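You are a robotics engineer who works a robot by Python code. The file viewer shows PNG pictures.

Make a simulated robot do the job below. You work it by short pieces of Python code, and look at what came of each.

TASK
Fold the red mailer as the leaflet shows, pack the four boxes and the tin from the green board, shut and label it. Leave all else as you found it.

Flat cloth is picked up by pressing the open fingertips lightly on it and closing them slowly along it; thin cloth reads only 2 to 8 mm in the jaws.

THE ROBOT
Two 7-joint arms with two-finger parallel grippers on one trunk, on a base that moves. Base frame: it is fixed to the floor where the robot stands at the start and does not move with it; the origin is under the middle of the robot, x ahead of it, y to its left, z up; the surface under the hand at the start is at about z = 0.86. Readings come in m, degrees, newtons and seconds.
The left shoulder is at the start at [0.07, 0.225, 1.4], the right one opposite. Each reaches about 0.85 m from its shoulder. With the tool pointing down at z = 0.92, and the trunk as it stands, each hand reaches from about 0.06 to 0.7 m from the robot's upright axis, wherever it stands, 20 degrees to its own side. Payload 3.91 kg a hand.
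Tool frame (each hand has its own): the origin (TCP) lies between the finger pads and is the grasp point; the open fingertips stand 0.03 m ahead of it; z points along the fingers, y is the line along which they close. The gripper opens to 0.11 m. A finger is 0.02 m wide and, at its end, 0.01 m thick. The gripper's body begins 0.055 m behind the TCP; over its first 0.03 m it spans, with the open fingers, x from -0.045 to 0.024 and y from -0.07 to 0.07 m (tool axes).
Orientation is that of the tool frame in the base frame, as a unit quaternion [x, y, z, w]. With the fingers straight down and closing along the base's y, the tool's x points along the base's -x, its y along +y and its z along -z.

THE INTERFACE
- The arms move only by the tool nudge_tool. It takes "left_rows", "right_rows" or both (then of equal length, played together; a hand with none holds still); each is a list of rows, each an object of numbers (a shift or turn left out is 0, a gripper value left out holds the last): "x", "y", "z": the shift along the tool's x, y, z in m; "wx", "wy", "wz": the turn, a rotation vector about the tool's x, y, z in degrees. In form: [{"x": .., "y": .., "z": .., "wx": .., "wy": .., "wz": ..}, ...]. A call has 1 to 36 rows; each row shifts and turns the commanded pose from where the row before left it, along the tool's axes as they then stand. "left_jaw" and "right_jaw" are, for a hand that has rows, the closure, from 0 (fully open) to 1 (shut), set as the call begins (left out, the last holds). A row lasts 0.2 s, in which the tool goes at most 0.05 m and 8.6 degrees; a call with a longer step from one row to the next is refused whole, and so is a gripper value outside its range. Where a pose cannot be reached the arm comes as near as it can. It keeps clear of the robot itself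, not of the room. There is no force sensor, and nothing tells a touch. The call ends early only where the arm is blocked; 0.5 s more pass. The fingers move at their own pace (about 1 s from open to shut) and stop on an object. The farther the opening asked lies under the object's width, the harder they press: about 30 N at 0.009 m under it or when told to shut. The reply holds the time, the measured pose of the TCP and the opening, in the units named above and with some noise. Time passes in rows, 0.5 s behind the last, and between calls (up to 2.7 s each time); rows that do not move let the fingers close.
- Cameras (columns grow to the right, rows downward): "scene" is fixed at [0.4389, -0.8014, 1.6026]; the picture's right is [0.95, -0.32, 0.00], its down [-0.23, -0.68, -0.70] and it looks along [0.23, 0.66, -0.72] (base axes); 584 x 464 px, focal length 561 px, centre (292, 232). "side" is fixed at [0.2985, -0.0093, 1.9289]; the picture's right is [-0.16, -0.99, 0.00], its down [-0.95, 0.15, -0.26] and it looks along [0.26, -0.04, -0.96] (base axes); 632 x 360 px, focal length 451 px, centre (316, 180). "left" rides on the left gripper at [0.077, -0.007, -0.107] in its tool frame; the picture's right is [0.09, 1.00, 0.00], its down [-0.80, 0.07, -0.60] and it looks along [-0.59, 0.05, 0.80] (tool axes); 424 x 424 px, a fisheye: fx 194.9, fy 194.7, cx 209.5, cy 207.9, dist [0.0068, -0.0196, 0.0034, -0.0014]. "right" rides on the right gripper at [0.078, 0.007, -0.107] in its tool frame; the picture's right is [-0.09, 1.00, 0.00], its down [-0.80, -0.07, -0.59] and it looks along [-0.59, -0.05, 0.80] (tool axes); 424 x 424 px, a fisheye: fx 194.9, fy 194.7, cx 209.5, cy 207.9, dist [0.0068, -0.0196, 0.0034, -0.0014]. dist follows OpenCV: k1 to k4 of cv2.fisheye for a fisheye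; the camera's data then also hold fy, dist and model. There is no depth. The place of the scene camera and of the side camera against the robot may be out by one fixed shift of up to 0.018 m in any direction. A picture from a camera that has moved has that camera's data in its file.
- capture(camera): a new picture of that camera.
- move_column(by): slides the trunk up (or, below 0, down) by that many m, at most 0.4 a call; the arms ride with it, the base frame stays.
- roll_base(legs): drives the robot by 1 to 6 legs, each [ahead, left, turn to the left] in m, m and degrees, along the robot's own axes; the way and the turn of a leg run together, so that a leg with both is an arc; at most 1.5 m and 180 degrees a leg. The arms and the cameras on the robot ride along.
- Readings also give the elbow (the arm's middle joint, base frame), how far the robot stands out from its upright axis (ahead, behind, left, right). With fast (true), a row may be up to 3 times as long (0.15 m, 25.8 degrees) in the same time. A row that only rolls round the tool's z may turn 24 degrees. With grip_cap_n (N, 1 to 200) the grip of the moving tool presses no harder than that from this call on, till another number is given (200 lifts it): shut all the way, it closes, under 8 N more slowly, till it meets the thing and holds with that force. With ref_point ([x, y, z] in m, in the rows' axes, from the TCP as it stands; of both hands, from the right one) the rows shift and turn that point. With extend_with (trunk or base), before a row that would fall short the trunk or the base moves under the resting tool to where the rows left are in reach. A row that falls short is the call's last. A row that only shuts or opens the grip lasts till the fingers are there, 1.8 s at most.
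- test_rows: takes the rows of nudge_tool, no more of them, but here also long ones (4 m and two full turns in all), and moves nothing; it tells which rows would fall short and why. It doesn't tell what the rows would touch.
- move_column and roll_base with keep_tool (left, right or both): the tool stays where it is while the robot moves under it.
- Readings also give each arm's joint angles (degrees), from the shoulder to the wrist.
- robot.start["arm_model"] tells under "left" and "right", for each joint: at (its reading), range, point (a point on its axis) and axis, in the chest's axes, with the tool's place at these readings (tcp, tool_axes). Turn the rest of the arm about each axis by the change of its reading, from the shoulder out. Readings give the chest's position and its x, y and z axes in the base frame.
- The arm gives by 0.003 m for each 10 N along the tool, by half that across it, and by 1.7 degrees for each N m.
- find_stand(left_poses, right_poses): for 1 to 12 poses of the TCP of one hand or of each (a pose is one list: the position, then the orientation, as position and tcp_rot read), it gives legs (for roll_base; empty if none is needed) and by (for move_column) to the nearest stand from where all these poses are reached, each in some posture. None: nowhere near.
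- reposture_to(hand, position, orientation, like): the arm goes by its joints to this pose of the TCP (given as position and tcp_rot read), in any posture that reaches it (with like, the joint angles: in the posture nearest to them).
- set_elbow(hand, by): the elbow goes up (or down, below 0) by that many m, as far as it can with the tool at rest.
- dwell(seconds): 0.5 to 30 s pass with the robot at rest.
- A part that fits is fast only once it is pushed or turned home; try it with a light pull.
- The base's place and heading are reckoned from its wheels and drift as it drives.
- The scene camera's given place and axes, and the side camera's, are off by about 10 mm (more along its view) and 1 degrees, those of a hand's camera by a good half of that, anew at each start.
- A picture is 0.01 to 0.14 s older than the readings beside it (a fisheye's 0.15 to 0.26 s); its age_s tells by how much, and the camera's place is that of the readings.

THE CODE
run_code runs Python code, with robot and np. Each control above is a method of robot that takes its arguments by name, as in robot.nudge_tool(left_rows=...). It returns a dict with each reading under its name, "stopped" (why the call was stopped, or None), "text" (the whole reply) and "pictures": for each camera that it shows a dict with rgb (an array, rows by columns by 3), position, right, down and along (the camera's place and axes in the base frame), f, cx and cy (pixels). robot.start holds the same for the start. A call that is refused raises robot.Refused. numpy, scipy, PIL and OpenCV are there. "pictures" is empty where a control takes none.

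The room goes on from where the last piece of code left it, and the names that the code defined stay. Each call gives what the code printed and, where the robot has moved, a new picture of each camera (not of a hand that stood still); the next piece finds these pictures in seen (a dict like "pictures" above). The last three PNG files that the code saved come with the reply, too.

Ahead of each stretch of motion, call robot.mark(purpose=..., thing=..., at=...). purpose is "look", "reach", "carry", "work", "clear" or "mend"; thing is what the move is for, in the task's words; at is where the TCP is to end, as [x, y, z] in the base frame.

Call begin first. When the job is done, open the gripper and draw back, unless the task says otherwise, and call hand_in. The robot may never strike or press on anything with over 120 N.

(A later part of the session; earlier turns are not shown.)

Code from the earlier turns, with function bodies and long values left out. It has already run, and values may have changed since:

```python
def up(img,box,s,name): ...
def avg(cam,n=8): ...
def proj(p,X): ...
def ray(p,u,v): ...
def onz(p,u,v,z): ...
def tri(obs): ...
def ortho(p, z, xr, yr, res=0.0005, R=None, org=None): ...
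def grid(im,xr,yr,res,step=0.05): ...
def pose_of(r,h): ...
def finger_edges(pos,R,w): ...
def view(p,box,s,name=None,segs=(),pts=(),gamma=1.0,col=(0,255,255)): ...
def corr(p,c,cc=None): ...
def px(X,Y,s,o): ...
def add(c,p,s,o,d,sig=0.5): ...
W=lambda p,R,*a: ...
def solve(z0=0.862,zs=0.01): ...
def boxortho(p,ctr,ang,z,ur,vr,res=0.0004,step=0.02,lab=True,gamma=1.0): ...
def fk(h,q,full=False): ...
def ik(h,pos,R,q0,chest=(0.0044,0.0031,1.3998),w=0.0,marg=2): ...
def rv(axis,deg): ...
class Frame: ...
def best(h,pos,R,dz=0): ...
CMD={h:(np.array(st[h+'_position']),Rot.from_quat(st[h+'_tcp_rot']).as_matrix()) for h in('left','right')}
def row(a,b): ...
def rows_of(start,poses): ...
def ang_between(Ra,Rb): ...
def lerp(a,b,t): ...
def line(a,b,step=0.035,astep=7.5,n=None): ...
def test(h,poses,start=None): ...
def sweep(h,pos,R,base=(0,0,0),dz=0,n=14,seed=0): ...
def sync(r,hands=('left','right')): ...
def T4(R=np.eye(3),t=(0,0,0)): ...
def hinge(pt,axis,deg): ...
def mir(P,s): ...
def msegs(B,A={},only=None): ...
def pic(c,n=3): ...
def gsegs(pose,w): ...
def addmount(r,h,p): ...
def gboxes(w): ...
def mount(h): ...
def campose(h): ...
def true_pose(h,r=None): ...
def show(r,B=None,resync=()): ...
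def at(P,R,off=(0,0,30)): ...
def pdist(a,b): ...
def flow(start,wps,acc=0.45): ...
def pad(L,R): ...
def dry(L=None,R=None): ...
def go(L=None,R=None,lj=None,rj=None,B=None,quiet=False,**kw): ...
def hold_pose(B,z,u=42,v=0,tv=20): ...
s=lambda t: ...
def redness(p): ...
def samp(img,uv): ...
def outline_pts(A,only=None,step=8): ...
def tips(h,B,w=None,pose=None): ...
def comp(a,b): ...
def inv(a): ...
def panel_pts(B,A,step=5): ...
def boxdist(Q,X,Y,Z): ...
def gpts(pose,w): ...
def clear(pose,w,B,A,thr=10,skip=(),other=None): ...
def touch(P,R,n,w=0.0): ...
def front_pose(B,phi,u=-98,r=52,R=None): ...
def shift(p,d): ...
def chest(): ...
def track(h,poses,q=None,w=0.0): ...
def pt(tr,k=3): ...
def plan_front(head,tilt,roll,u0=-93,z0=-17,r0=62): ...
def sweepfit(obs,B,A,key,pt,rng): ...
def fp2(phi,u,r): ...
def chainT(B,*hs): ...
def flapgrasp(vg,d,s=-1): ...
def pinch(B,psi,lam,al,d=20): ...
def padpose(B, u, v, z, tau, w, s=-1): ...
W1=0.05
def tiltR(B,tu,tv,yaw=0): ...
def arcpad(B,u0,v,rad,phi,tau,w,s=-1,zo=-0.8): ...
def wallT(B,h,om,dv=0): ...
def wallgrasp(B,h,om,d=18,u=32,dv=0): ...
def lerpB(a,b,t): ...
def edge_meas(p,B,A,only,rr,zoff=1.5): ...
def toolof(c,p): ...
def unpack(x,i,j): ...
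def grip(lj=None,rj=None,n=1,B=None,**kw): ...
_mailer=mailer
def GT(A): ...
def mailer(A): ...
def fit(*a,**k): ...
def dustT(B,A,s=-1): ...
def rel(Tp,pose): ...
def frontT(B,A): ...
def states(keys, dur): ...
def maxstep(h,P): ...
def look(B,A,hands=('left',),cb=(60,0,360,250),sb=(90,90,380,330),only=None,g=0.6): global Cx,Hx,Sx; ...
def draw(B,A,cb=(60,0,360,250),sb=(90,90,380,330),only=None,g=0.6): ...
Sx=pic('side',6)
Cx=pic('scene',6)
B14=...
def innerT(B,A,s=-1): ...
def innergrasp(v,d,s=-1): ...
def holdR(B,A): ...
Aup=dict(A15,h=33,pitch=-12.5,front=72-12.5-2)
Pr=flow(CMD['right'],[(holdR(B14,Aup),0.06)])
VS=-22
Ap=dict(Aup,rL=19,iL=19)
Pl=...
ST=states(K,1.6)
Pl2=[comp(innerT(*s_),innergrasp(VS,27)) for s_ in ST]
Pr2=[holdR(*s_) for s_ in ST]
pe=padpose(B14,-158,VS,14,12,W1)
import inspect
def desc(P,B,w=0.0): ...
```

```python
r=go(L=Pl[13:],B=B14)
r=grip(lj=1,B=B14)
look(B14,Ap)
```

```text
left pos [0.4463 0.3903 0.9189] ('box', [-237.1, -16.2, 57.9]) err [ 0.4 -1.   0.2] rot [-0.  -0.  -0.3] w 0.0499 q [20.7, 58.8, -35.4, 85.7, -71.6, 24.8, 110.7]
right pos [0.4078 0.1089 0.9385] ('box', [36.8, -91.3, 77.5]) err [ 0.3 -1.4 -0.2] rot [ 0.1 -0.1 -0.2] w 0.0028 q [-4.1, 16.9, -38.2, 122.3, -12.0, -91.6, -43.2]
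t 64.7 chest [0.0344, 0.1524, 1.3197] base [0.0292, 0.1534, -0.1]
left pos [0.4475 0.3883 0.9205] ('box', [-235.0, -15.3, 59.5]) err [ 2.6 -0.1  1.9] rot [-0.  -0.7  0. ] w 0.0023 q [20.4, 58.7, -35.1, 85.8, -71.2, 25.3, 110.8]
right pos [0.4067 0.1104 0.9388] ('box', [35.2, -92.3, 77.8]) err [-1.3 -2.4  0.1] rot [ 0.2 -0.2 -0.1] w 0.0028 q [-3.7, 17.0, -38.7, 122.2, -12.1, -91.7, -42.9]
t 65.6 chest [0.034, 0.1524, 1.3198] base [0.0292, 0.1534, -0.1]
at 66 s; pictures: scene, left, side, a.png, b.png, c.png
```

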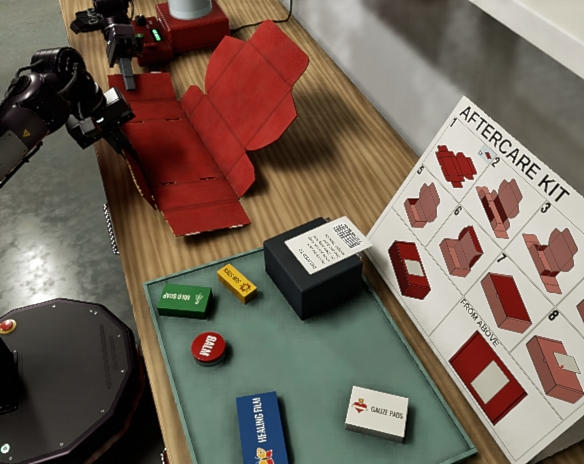

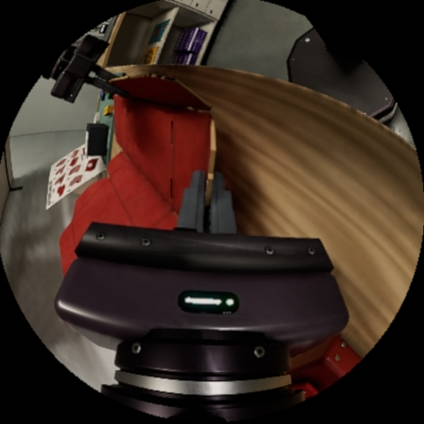

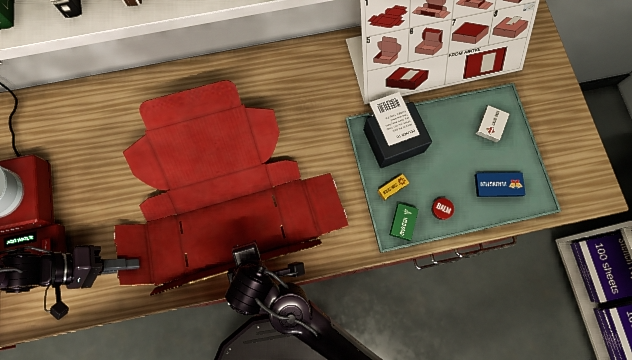

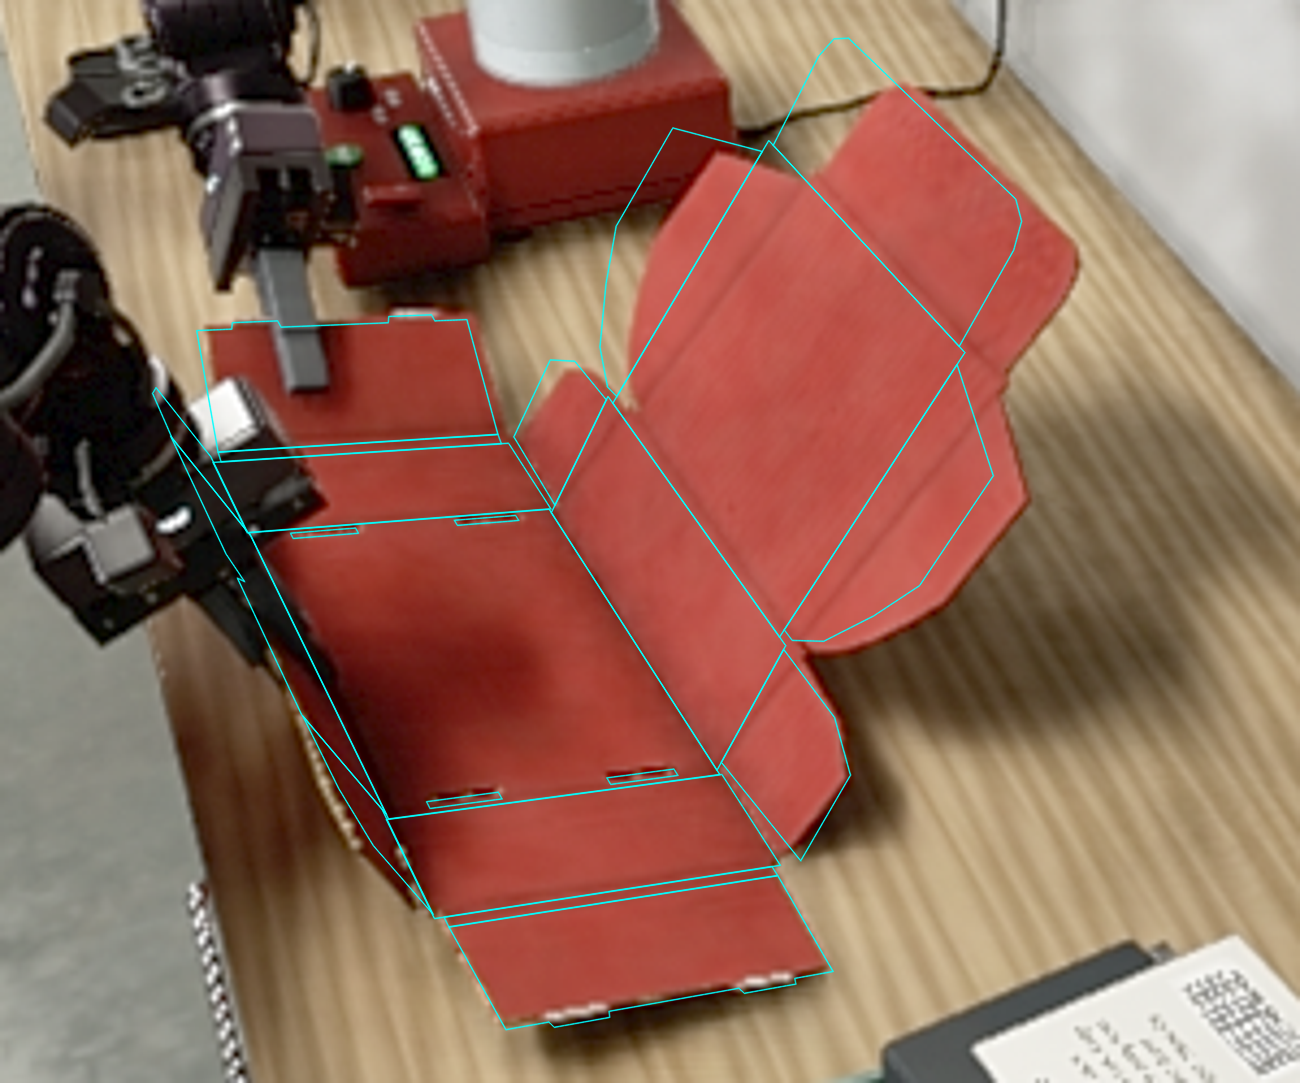

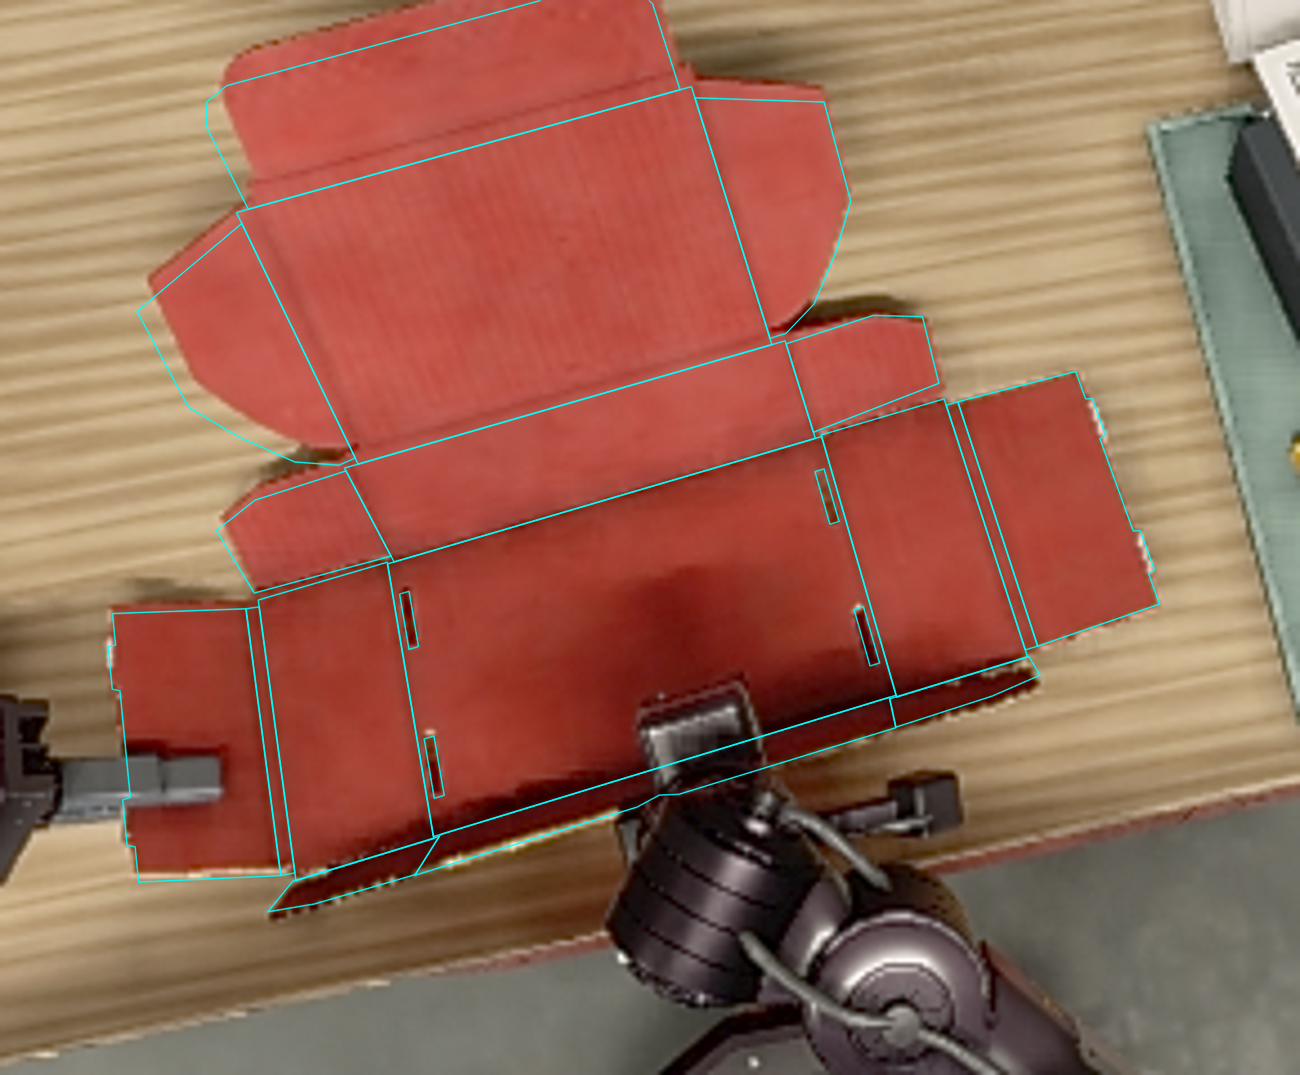

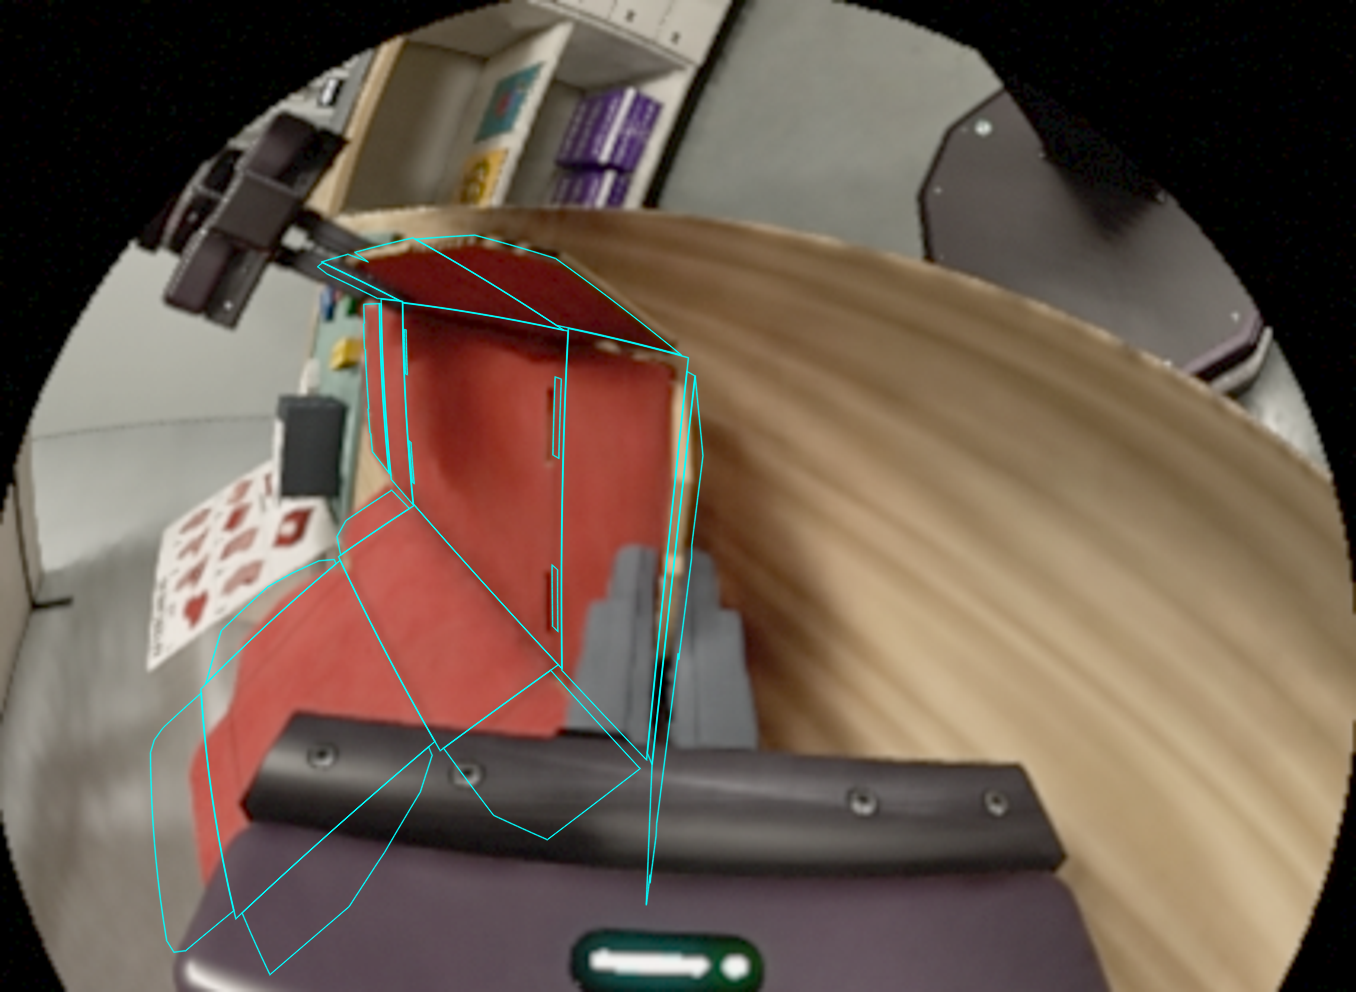

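```python
robot.mark(purpose='work',thing='left inner wall of the red mailer (crease the roll)',at=[float(x) for x in Pl2[-1][0]])
r=go(L=Pl2,R=Pr2,B=B14)
A16={k:float(v) for k,v in ST[-1][1].items()}; A16['h']=0
look(B14,A16)
```

```text
left pos [0.4463 0.3439 0.9251] ('box', [-191.1, -22.3, 64.1]) err [ 2.  -0.3  1.6] rot [ 0.5 -0.2 -0.2] w 0.0026 q [57.7, 49.4, -74.5, 106.1, -83.6, -21.8, 149.5]
right pos [0.4101 0.107  0.9059] ('box', [39.0, -89.3, 44.9]) err [ 2.6 -1.   1.3] rot [ 0.1 -0.1 -0.1] w 0.0027 q [-4.4, 16.2, -37.8, 117.3, -12.0, -88.4, -44.1]
t 67.7 chest [0.0352, 0.1523, 1.3173] base [0.0292, 0.1534, -0.1]
at 68 s; pictures: scene, right, left, side, a.png, b.png, c.png
```

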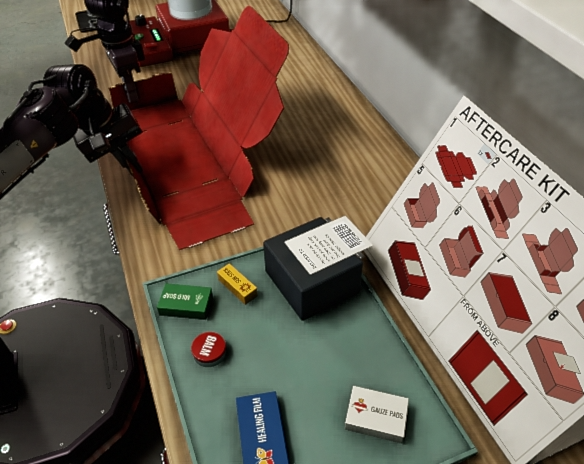

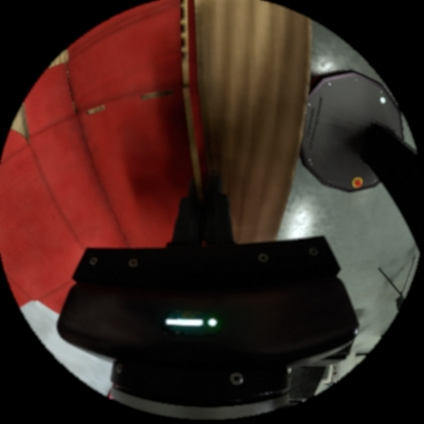

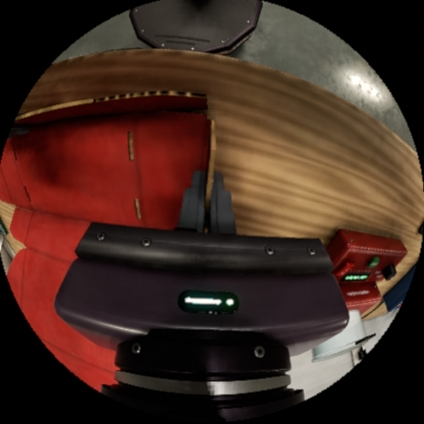

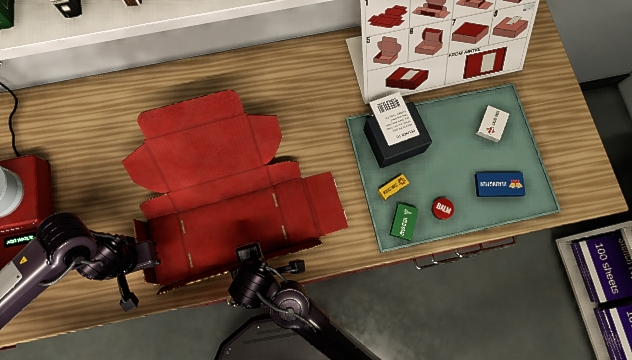

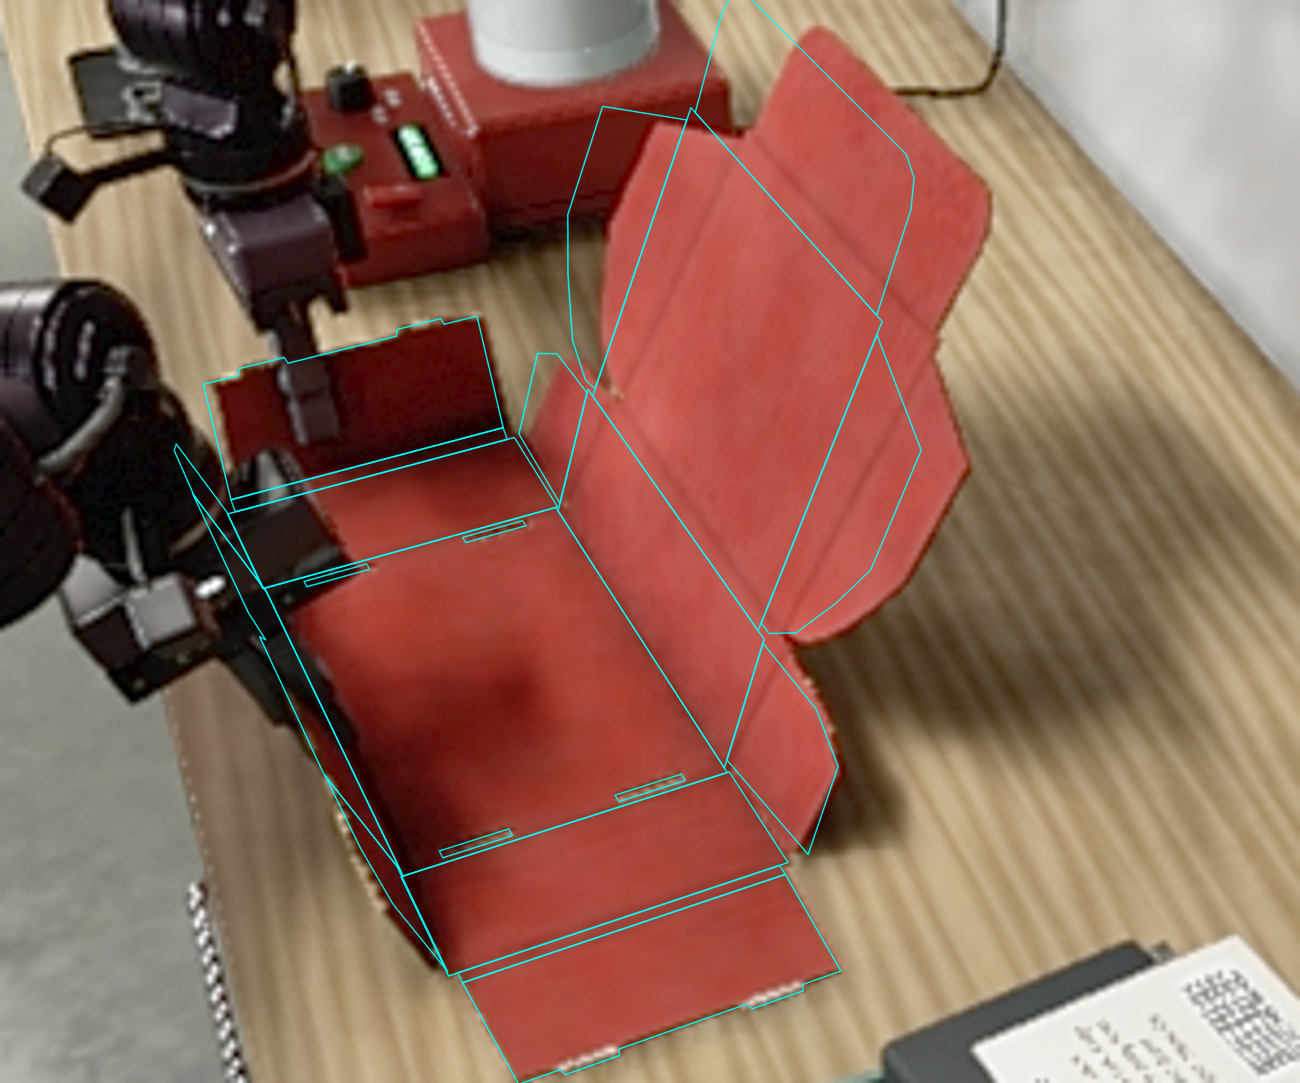

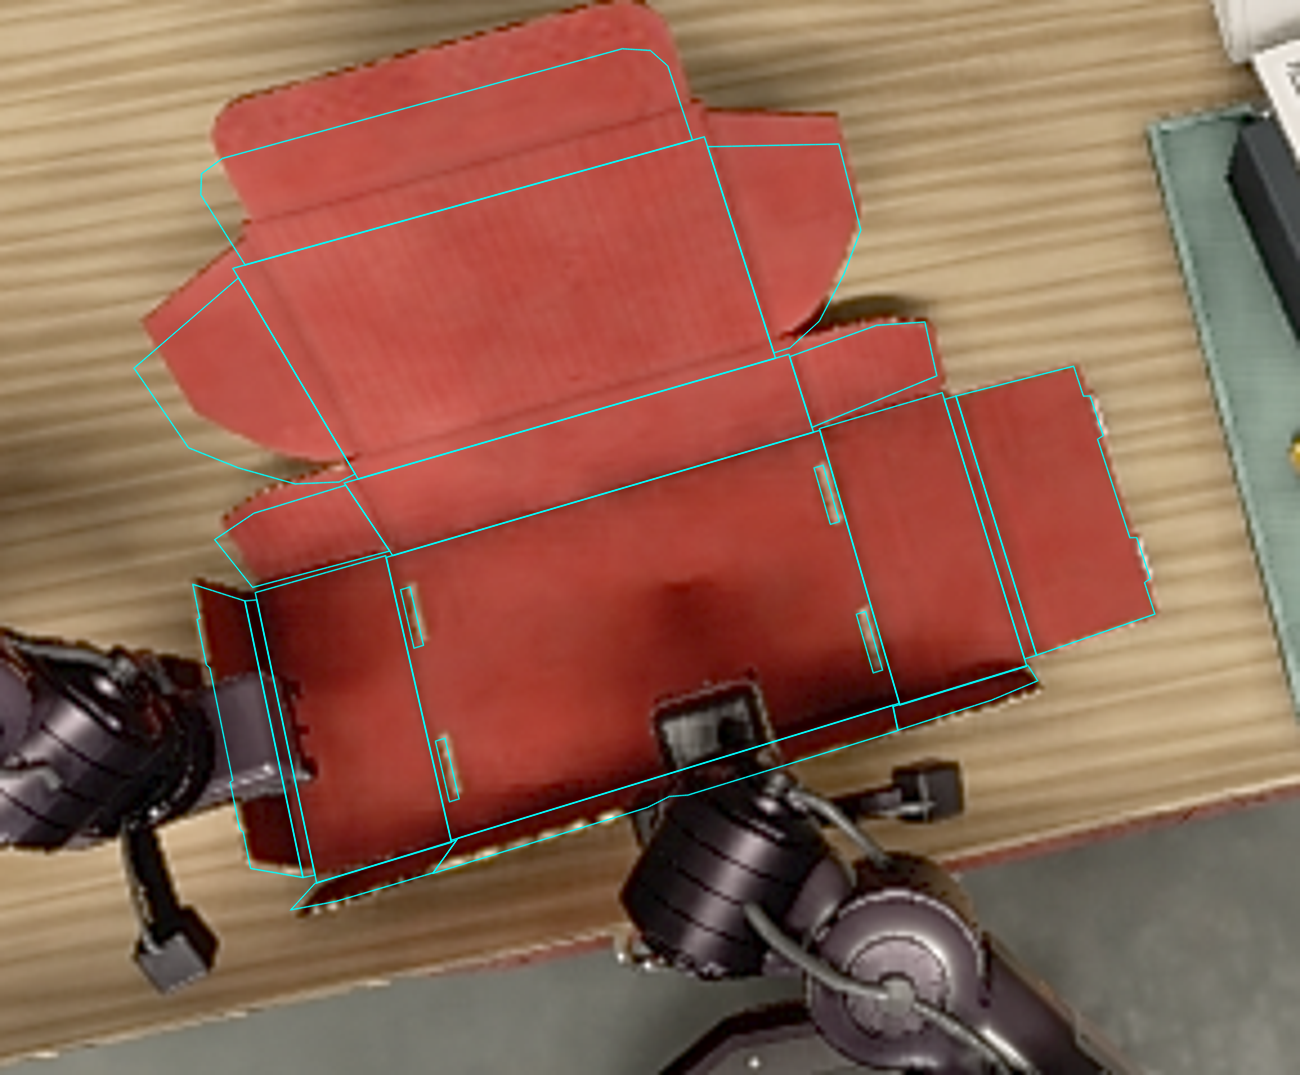

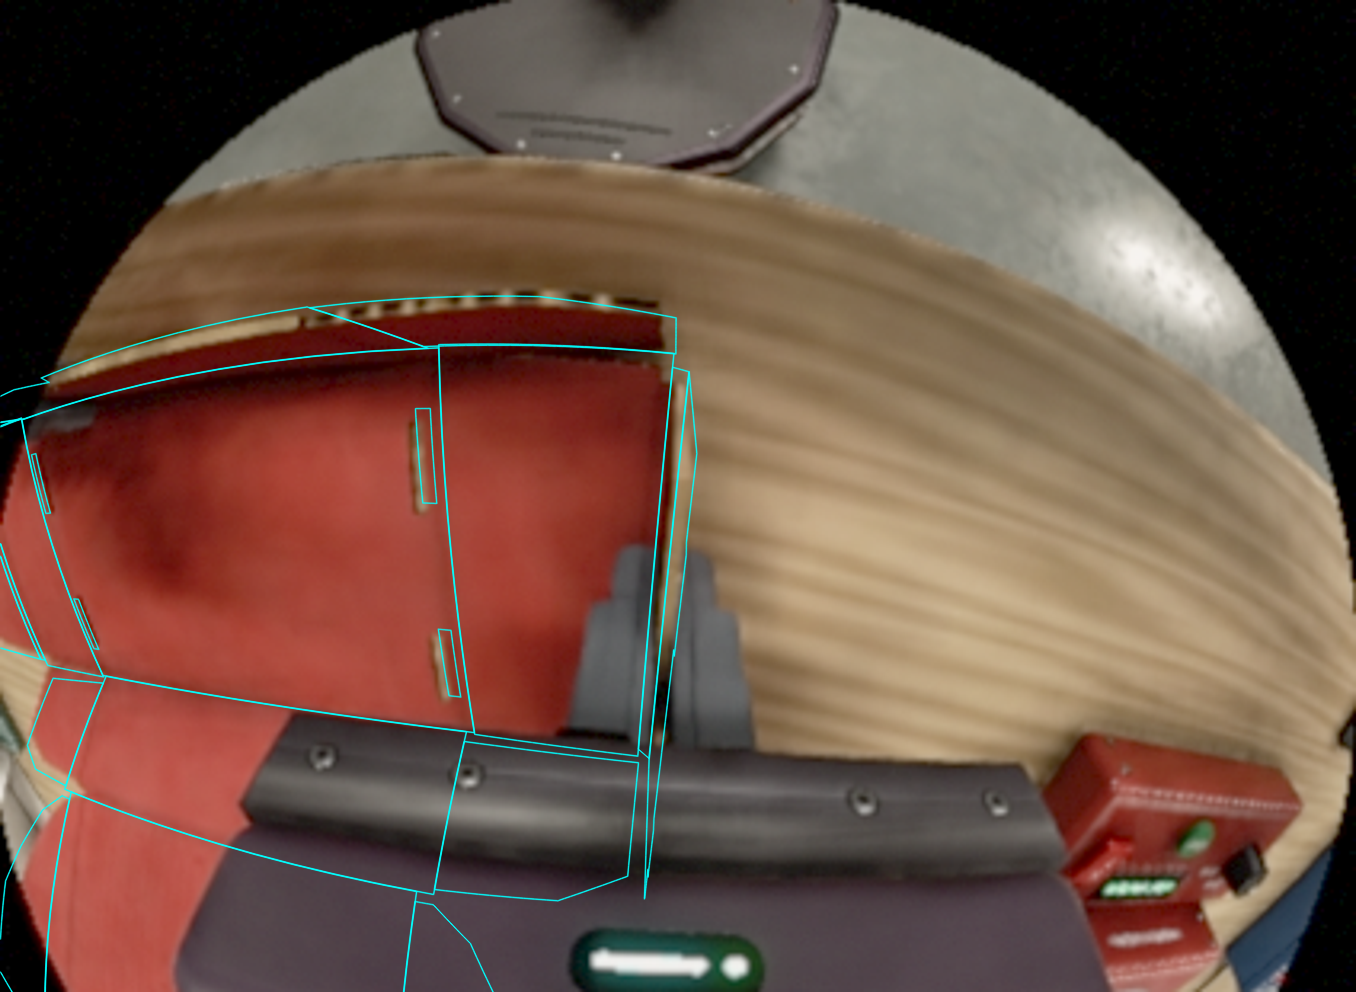

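```python
B17,A17=None,None
res=fit([Sx,Cx],B14,{**A16,'back':57},free=['back','lid','dL','dR','tuck','eBL','eBR'])
print(res)
def rollpt(th,r,s=-1,o=0):
    a=np.radians(th/2); t=np.radians(th)
    u=186.5+6.5*np.cos(a)+r*np.cos(t)+1.5*np.sin(t); z=6.5*np.sin(a)+r*np.sin(t)-1.5*np.cos(t)
    return s*u,z
for th in (86,100,120,140,160,172,180): print(th,np.round(rollpt(th,28),1))
```

```text
fit [494.78 155.23   7.03] {'back': np.float64(62.9), 'lid': np.float64(-8.4), 'dL': np.float64(16.0), 'dR': np.float64(-2.5), 'tuck': np.float64(5.6), 'eBL': np.float64(-4.5), 'eBR': np.float64(-6.3)} n [252, 166] med 0.51
(<Frame object at 0x7f369b871780>, {'back': np.float64(62.94257832338635), 'dL': np.float64(15.96106614865845), 'dR': np.float64(-2.489292065887999), 'eBL': np.float64(-4.549530000802721), 'eBR': np.float64(-6.2507910643800955), 'front': 71.99999999999999, 'h': 0, 'iL': 43.0, 'lid': np.float64(-8.380196233744337), 'oL': 2.0, 'pitch': 0.0, 'rL': 43.0, 'tuck': np.float64(5.583604914355697)})
86 [-194.7   32.3]
100 [-187.3   32.8]
120 [-177.    30.6]
140 [-168.2   25.3]
160 [-161.8   17.4]
172 [-159.4   11.9]
180 [-158.5    8. ]
at 68 s; pictures: none, as the robot has not moved
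```

```python
B17,A17=res
keys=[(88,28,2),(105,28,4),(125,28,7),(145,29,10),(162,30,12),(178,31,12)]
wp=[]
for th,r_,tau in keys:
    u,z=rollpt(th,r_); 
    if th>=160: z+=1.0
    wp.append(padpose(B17,u,VS,z,tau,W1))
    Ax={**A17,'rL':th/2,'iL':th/2,'oL':0}
    print(th,np.round([u,z],1),clear(wp[-1],W1,B17,Ax,8,other=(CMD['right'],0.003)))
P1=[CMD['left']]+line(CMD['left'],wp[0],3) if False else None
P=[CMD['left']]+[lerp(CMD['left'],wp[0],t) for t in (0.3,0.7,1.0)]+flow(wp[0],[(w,0.06,0.004) for w in wp[1:]])
desc(P,B17); print(dry(L=P))
```

```text
88 [-193.7   32.4] {'tip/iL': 1.5, 'fing/iL': 1.5}
105 [-184.7   32.6] {'tip/iL': 1.5}
125 [-174.7   29.6] {'tip/iL': 1.5}
145 [-165.6   24.1] {'tip/iL': 1.8}
162 [-159.4   18.1] {'tip/iL': 2.6}
178 [-155.7   10.1] {'tip/iL': 1.1}
tcp [-195.1  -24.7   62.5] tip [-194.1  -24.7   32.5] z [ 0.03  0.   -1.  ] y [-1.   -0.01 -0.03] x [ 0.01 -1.   -0.  ]
tcp [-187.5  -23.9   62.7] tip [-186.4  -23.9   32.7] z [ 0.03  0.   -1.  ] y [-1.   -0.01 -0.03] x [ 0.01 -1.   -0.  ]
tcp [-177.3  -22.8   63. ] tip [-176.3  -22.8   33.1] z [ 0.03  0.   -1.  ] y [-1.   -0.   -0.03] x [ 0. -1. -0.]
tcp [-169.7  -22.    63.3] tip [-168.7  -22.    33.3] z [ 0.03 -0.   -1.  ] y [-1.   -0.   -0.03] x [ 0. -1. -0.]
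tcp [-162.5  -22.    64.1] tip [-160.5  -22.    34.1] z [ 0.07 -0.   -1.  ] y [-1.   -0.   -0.07] x [ 0. -1.  0.]
tcp [-156.8  -22.    63.1] tip [-153.8  -22.    33.3] z [ 0.1   0.   -0.99] y [-0.99 -0.   -0.1 ] x [ 0. -1.  0.]
tcp [-151.7  -22.    61.3] tip [-147.6  -22.    31.6] z [ 0.13  0.   -0.99] y [-0.99 -0.   -0.13] x [ 0. -1.  0.]
tcp [-146.9  -22.    58.3] tip [-141.9  -22.    28.8] z [ 0.17 -0.   -0.99] y [-0.99  0.   -0.17] x [ 0. -1.  0.]
tcp [-142.   -22.    53.4] tip [-136.  -22.   24.] z [ 0.2  -0.   -0.98] y [-0.98 -0.   -0.2 ] x [ 0. -1.  0.]
tcp [-137.5  -22.    44.6] tip [-131.2  -22.    15.3] z [ 0.21 -0.   -0.98] y [-0.98  0.   -0.21] x [ 0. -1.  0.]
every row is in reach
at 68 s; pictures: scene, side
```

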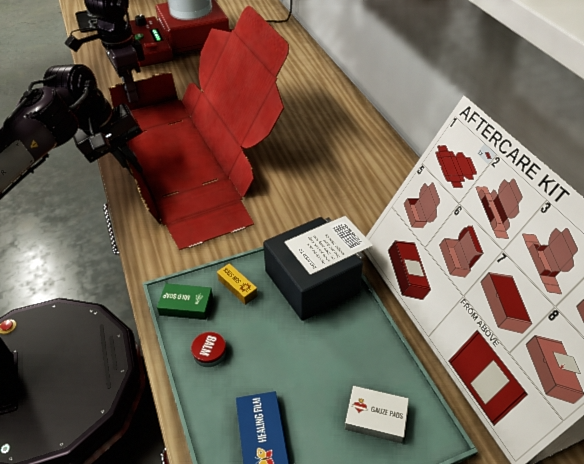

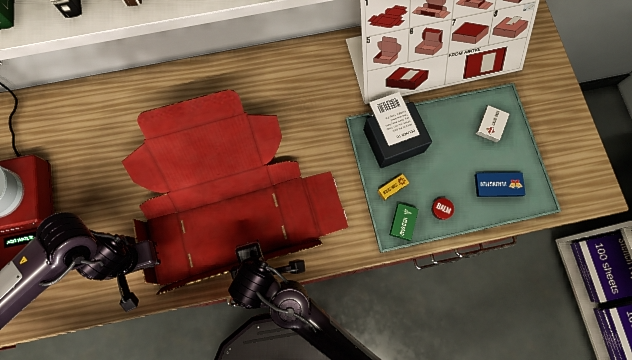

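```python
robot.mark(purpose='work',thing='left inner wall of the red mailer (crease the roll)',at=[float(x) for x in P[-1][0]])
r=go(L=P,lj=1-W1/0.11,B=B17)
A18={**A17,'rL':87,'iL':87,'oL':0}
look(B17,A18,cb=(80,40,260,190),sb=(100,170,280,330))
```

```text
left pos [0.4554 0.2883 0.9072] ('box', [-136.9, -22.8, 46.2]) err [ 0.6 -0.8  1.6] rot [-0.1  0.4  0. ] w 0.0499 q [62.7, 46.6, -84.8, 103.6, -68.9, -15.6, 147.9]
right pos [0.4098 0.1058 0.9048] ('box', [38.7, -90.4, 43.8]) err [ 3.8 -1.4  0.2] rot [ 0.3  0.1 -0.2] w 0.0024 q [-4.6, 16.7, -38.0, 117.5, -11.8, -87.8, -43.7]
t 70.9 chest [0.0345, 0.1532, 1.3192] base [0.0292, 0.1534, -0.1]
at 71 s; pictures: scene, left, side, a.png, b.png, c.png
```

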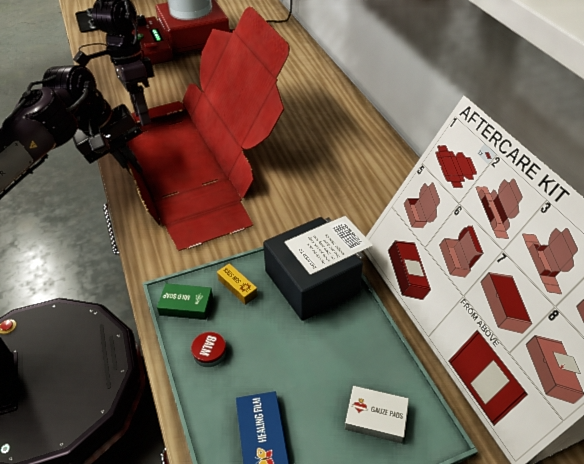

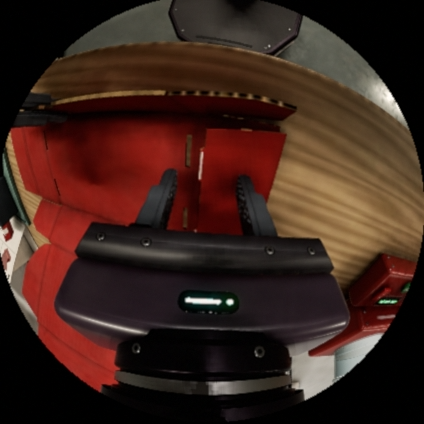

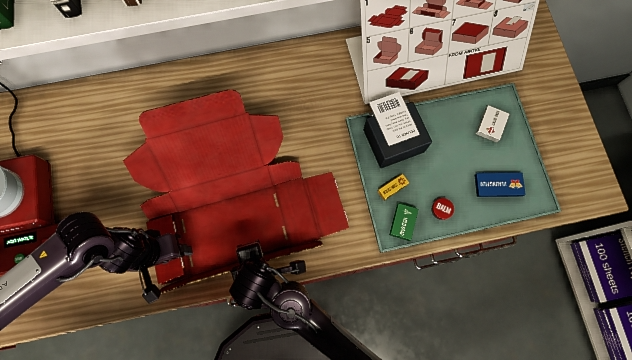

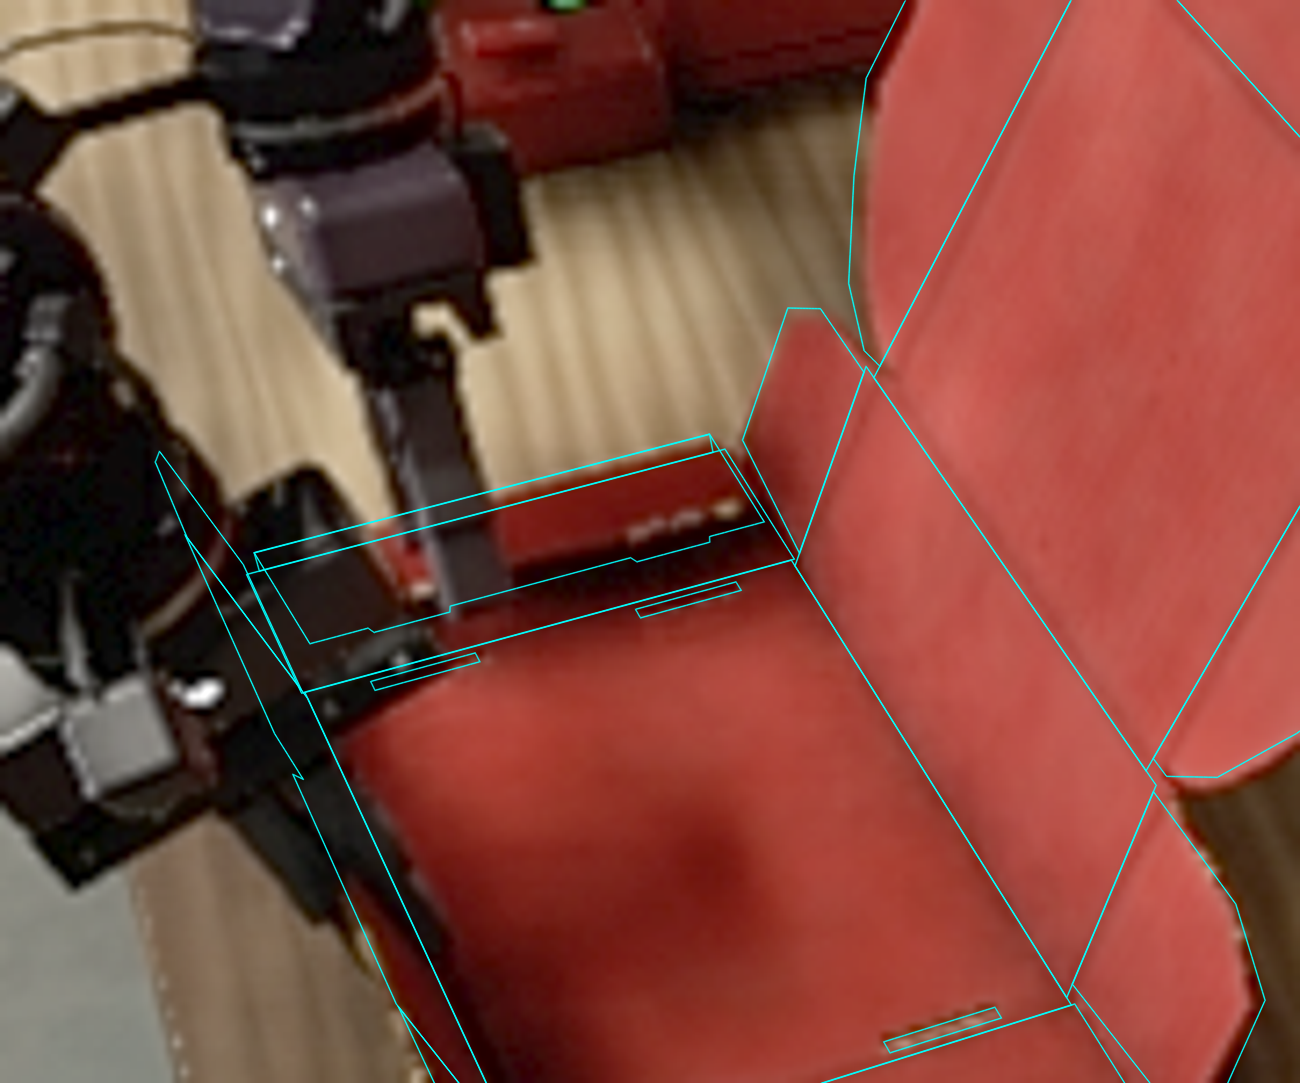

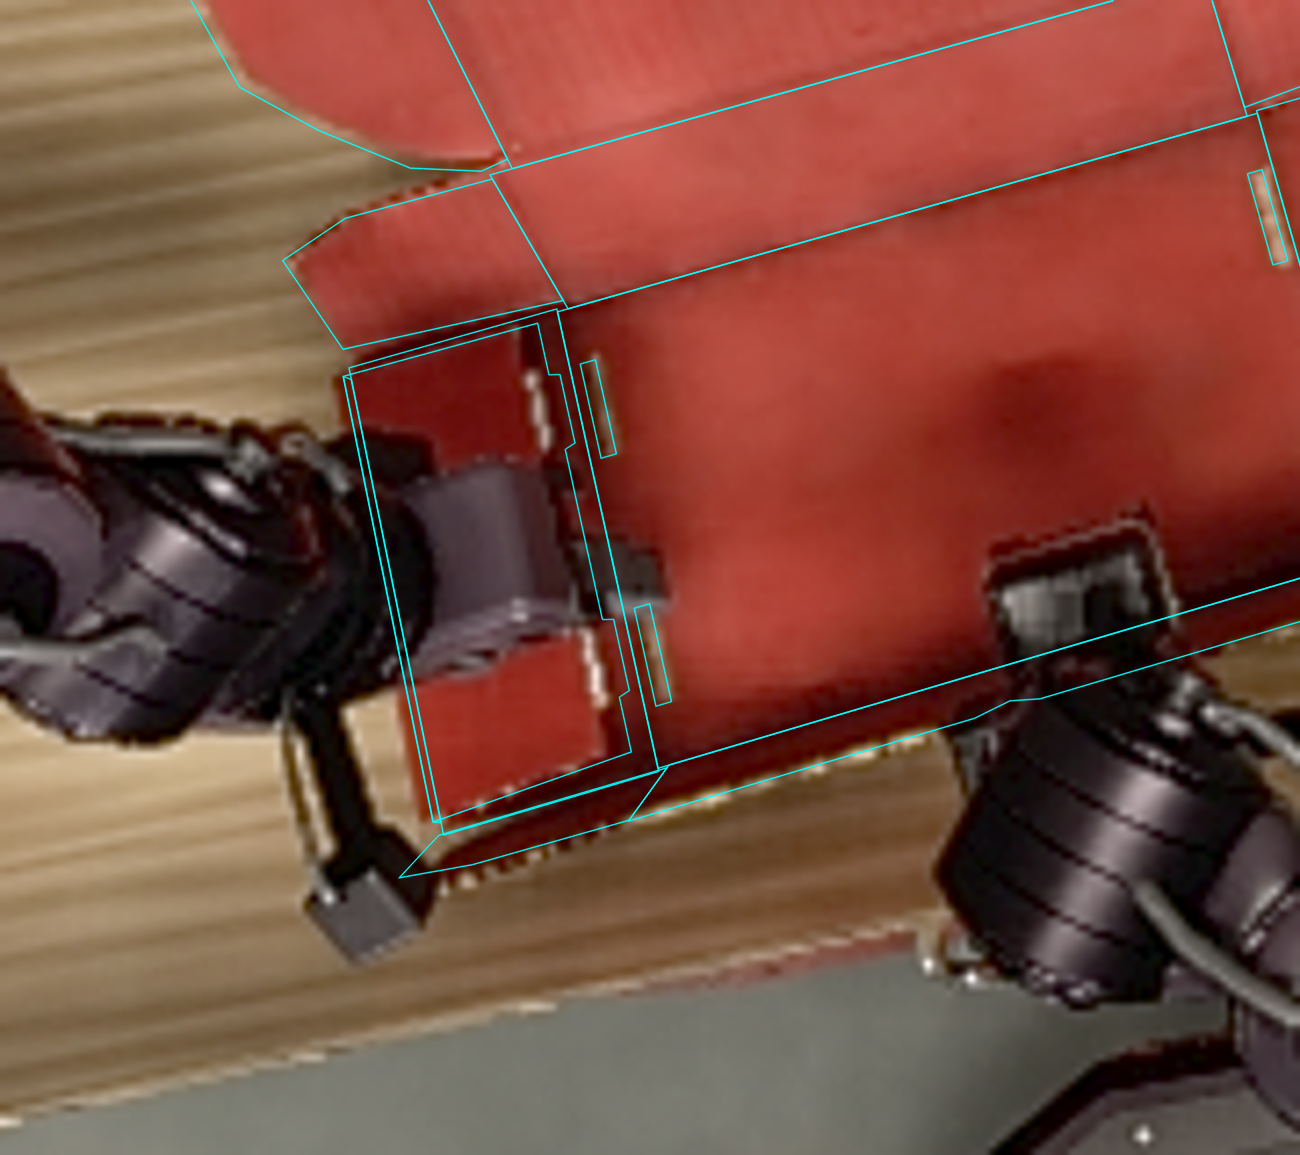

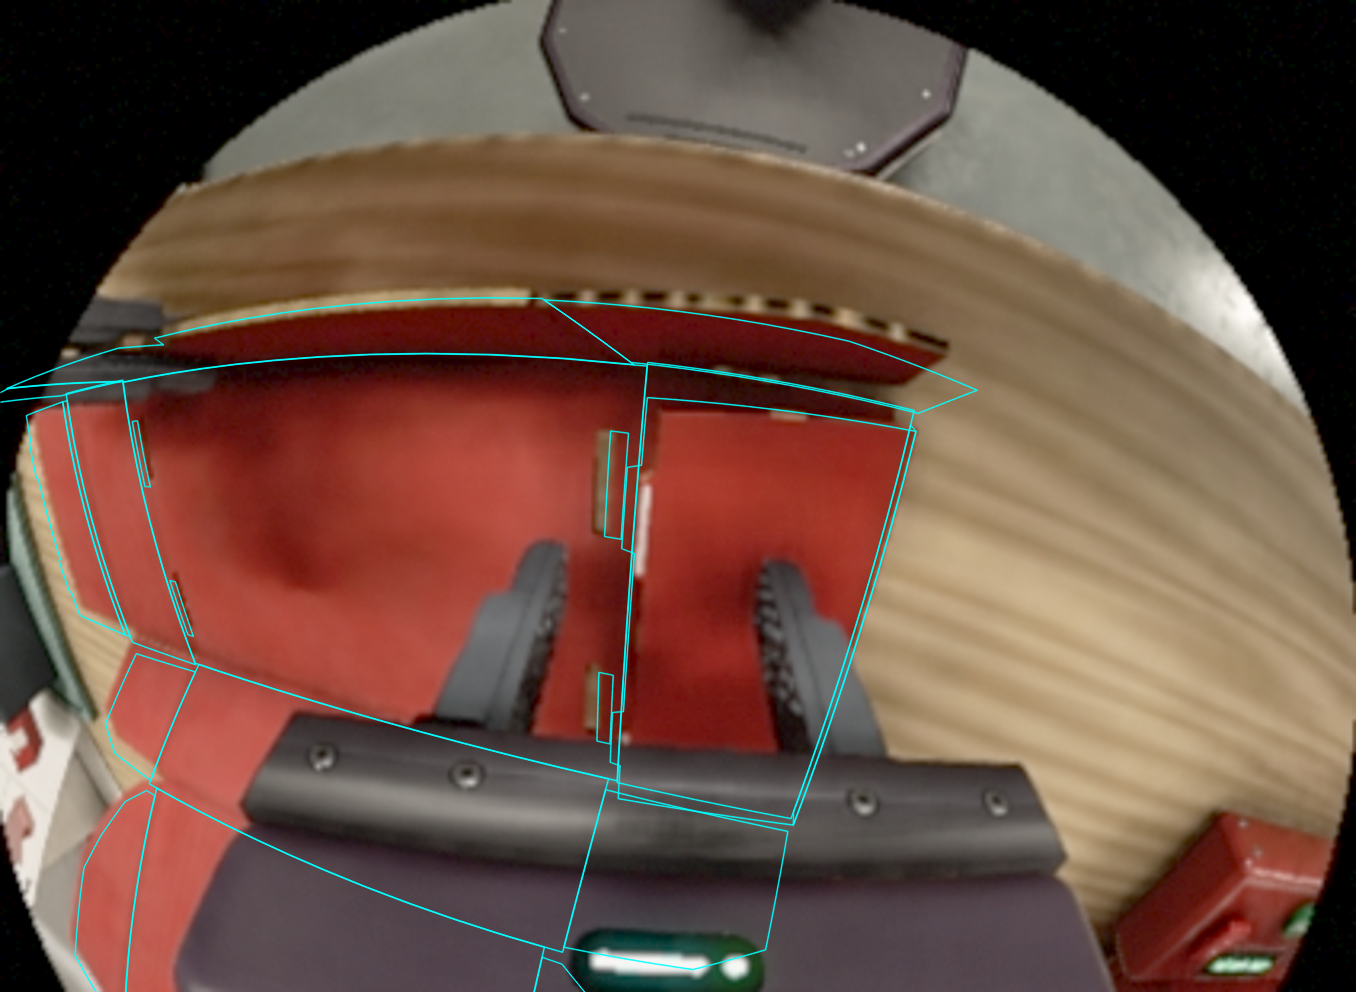

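```python
H=Hx['left']
view(H,(170,100,320,250),8,'a.png',gamma=0.55); view(Sx,(130,200,210,300),12,'b.png',gamma=0.55); view(Cx,(120,85,200,135),16,'c.png',gamma=0.55)
```

```text
at 71 s; pictures: a.png, b.png, c.png
```

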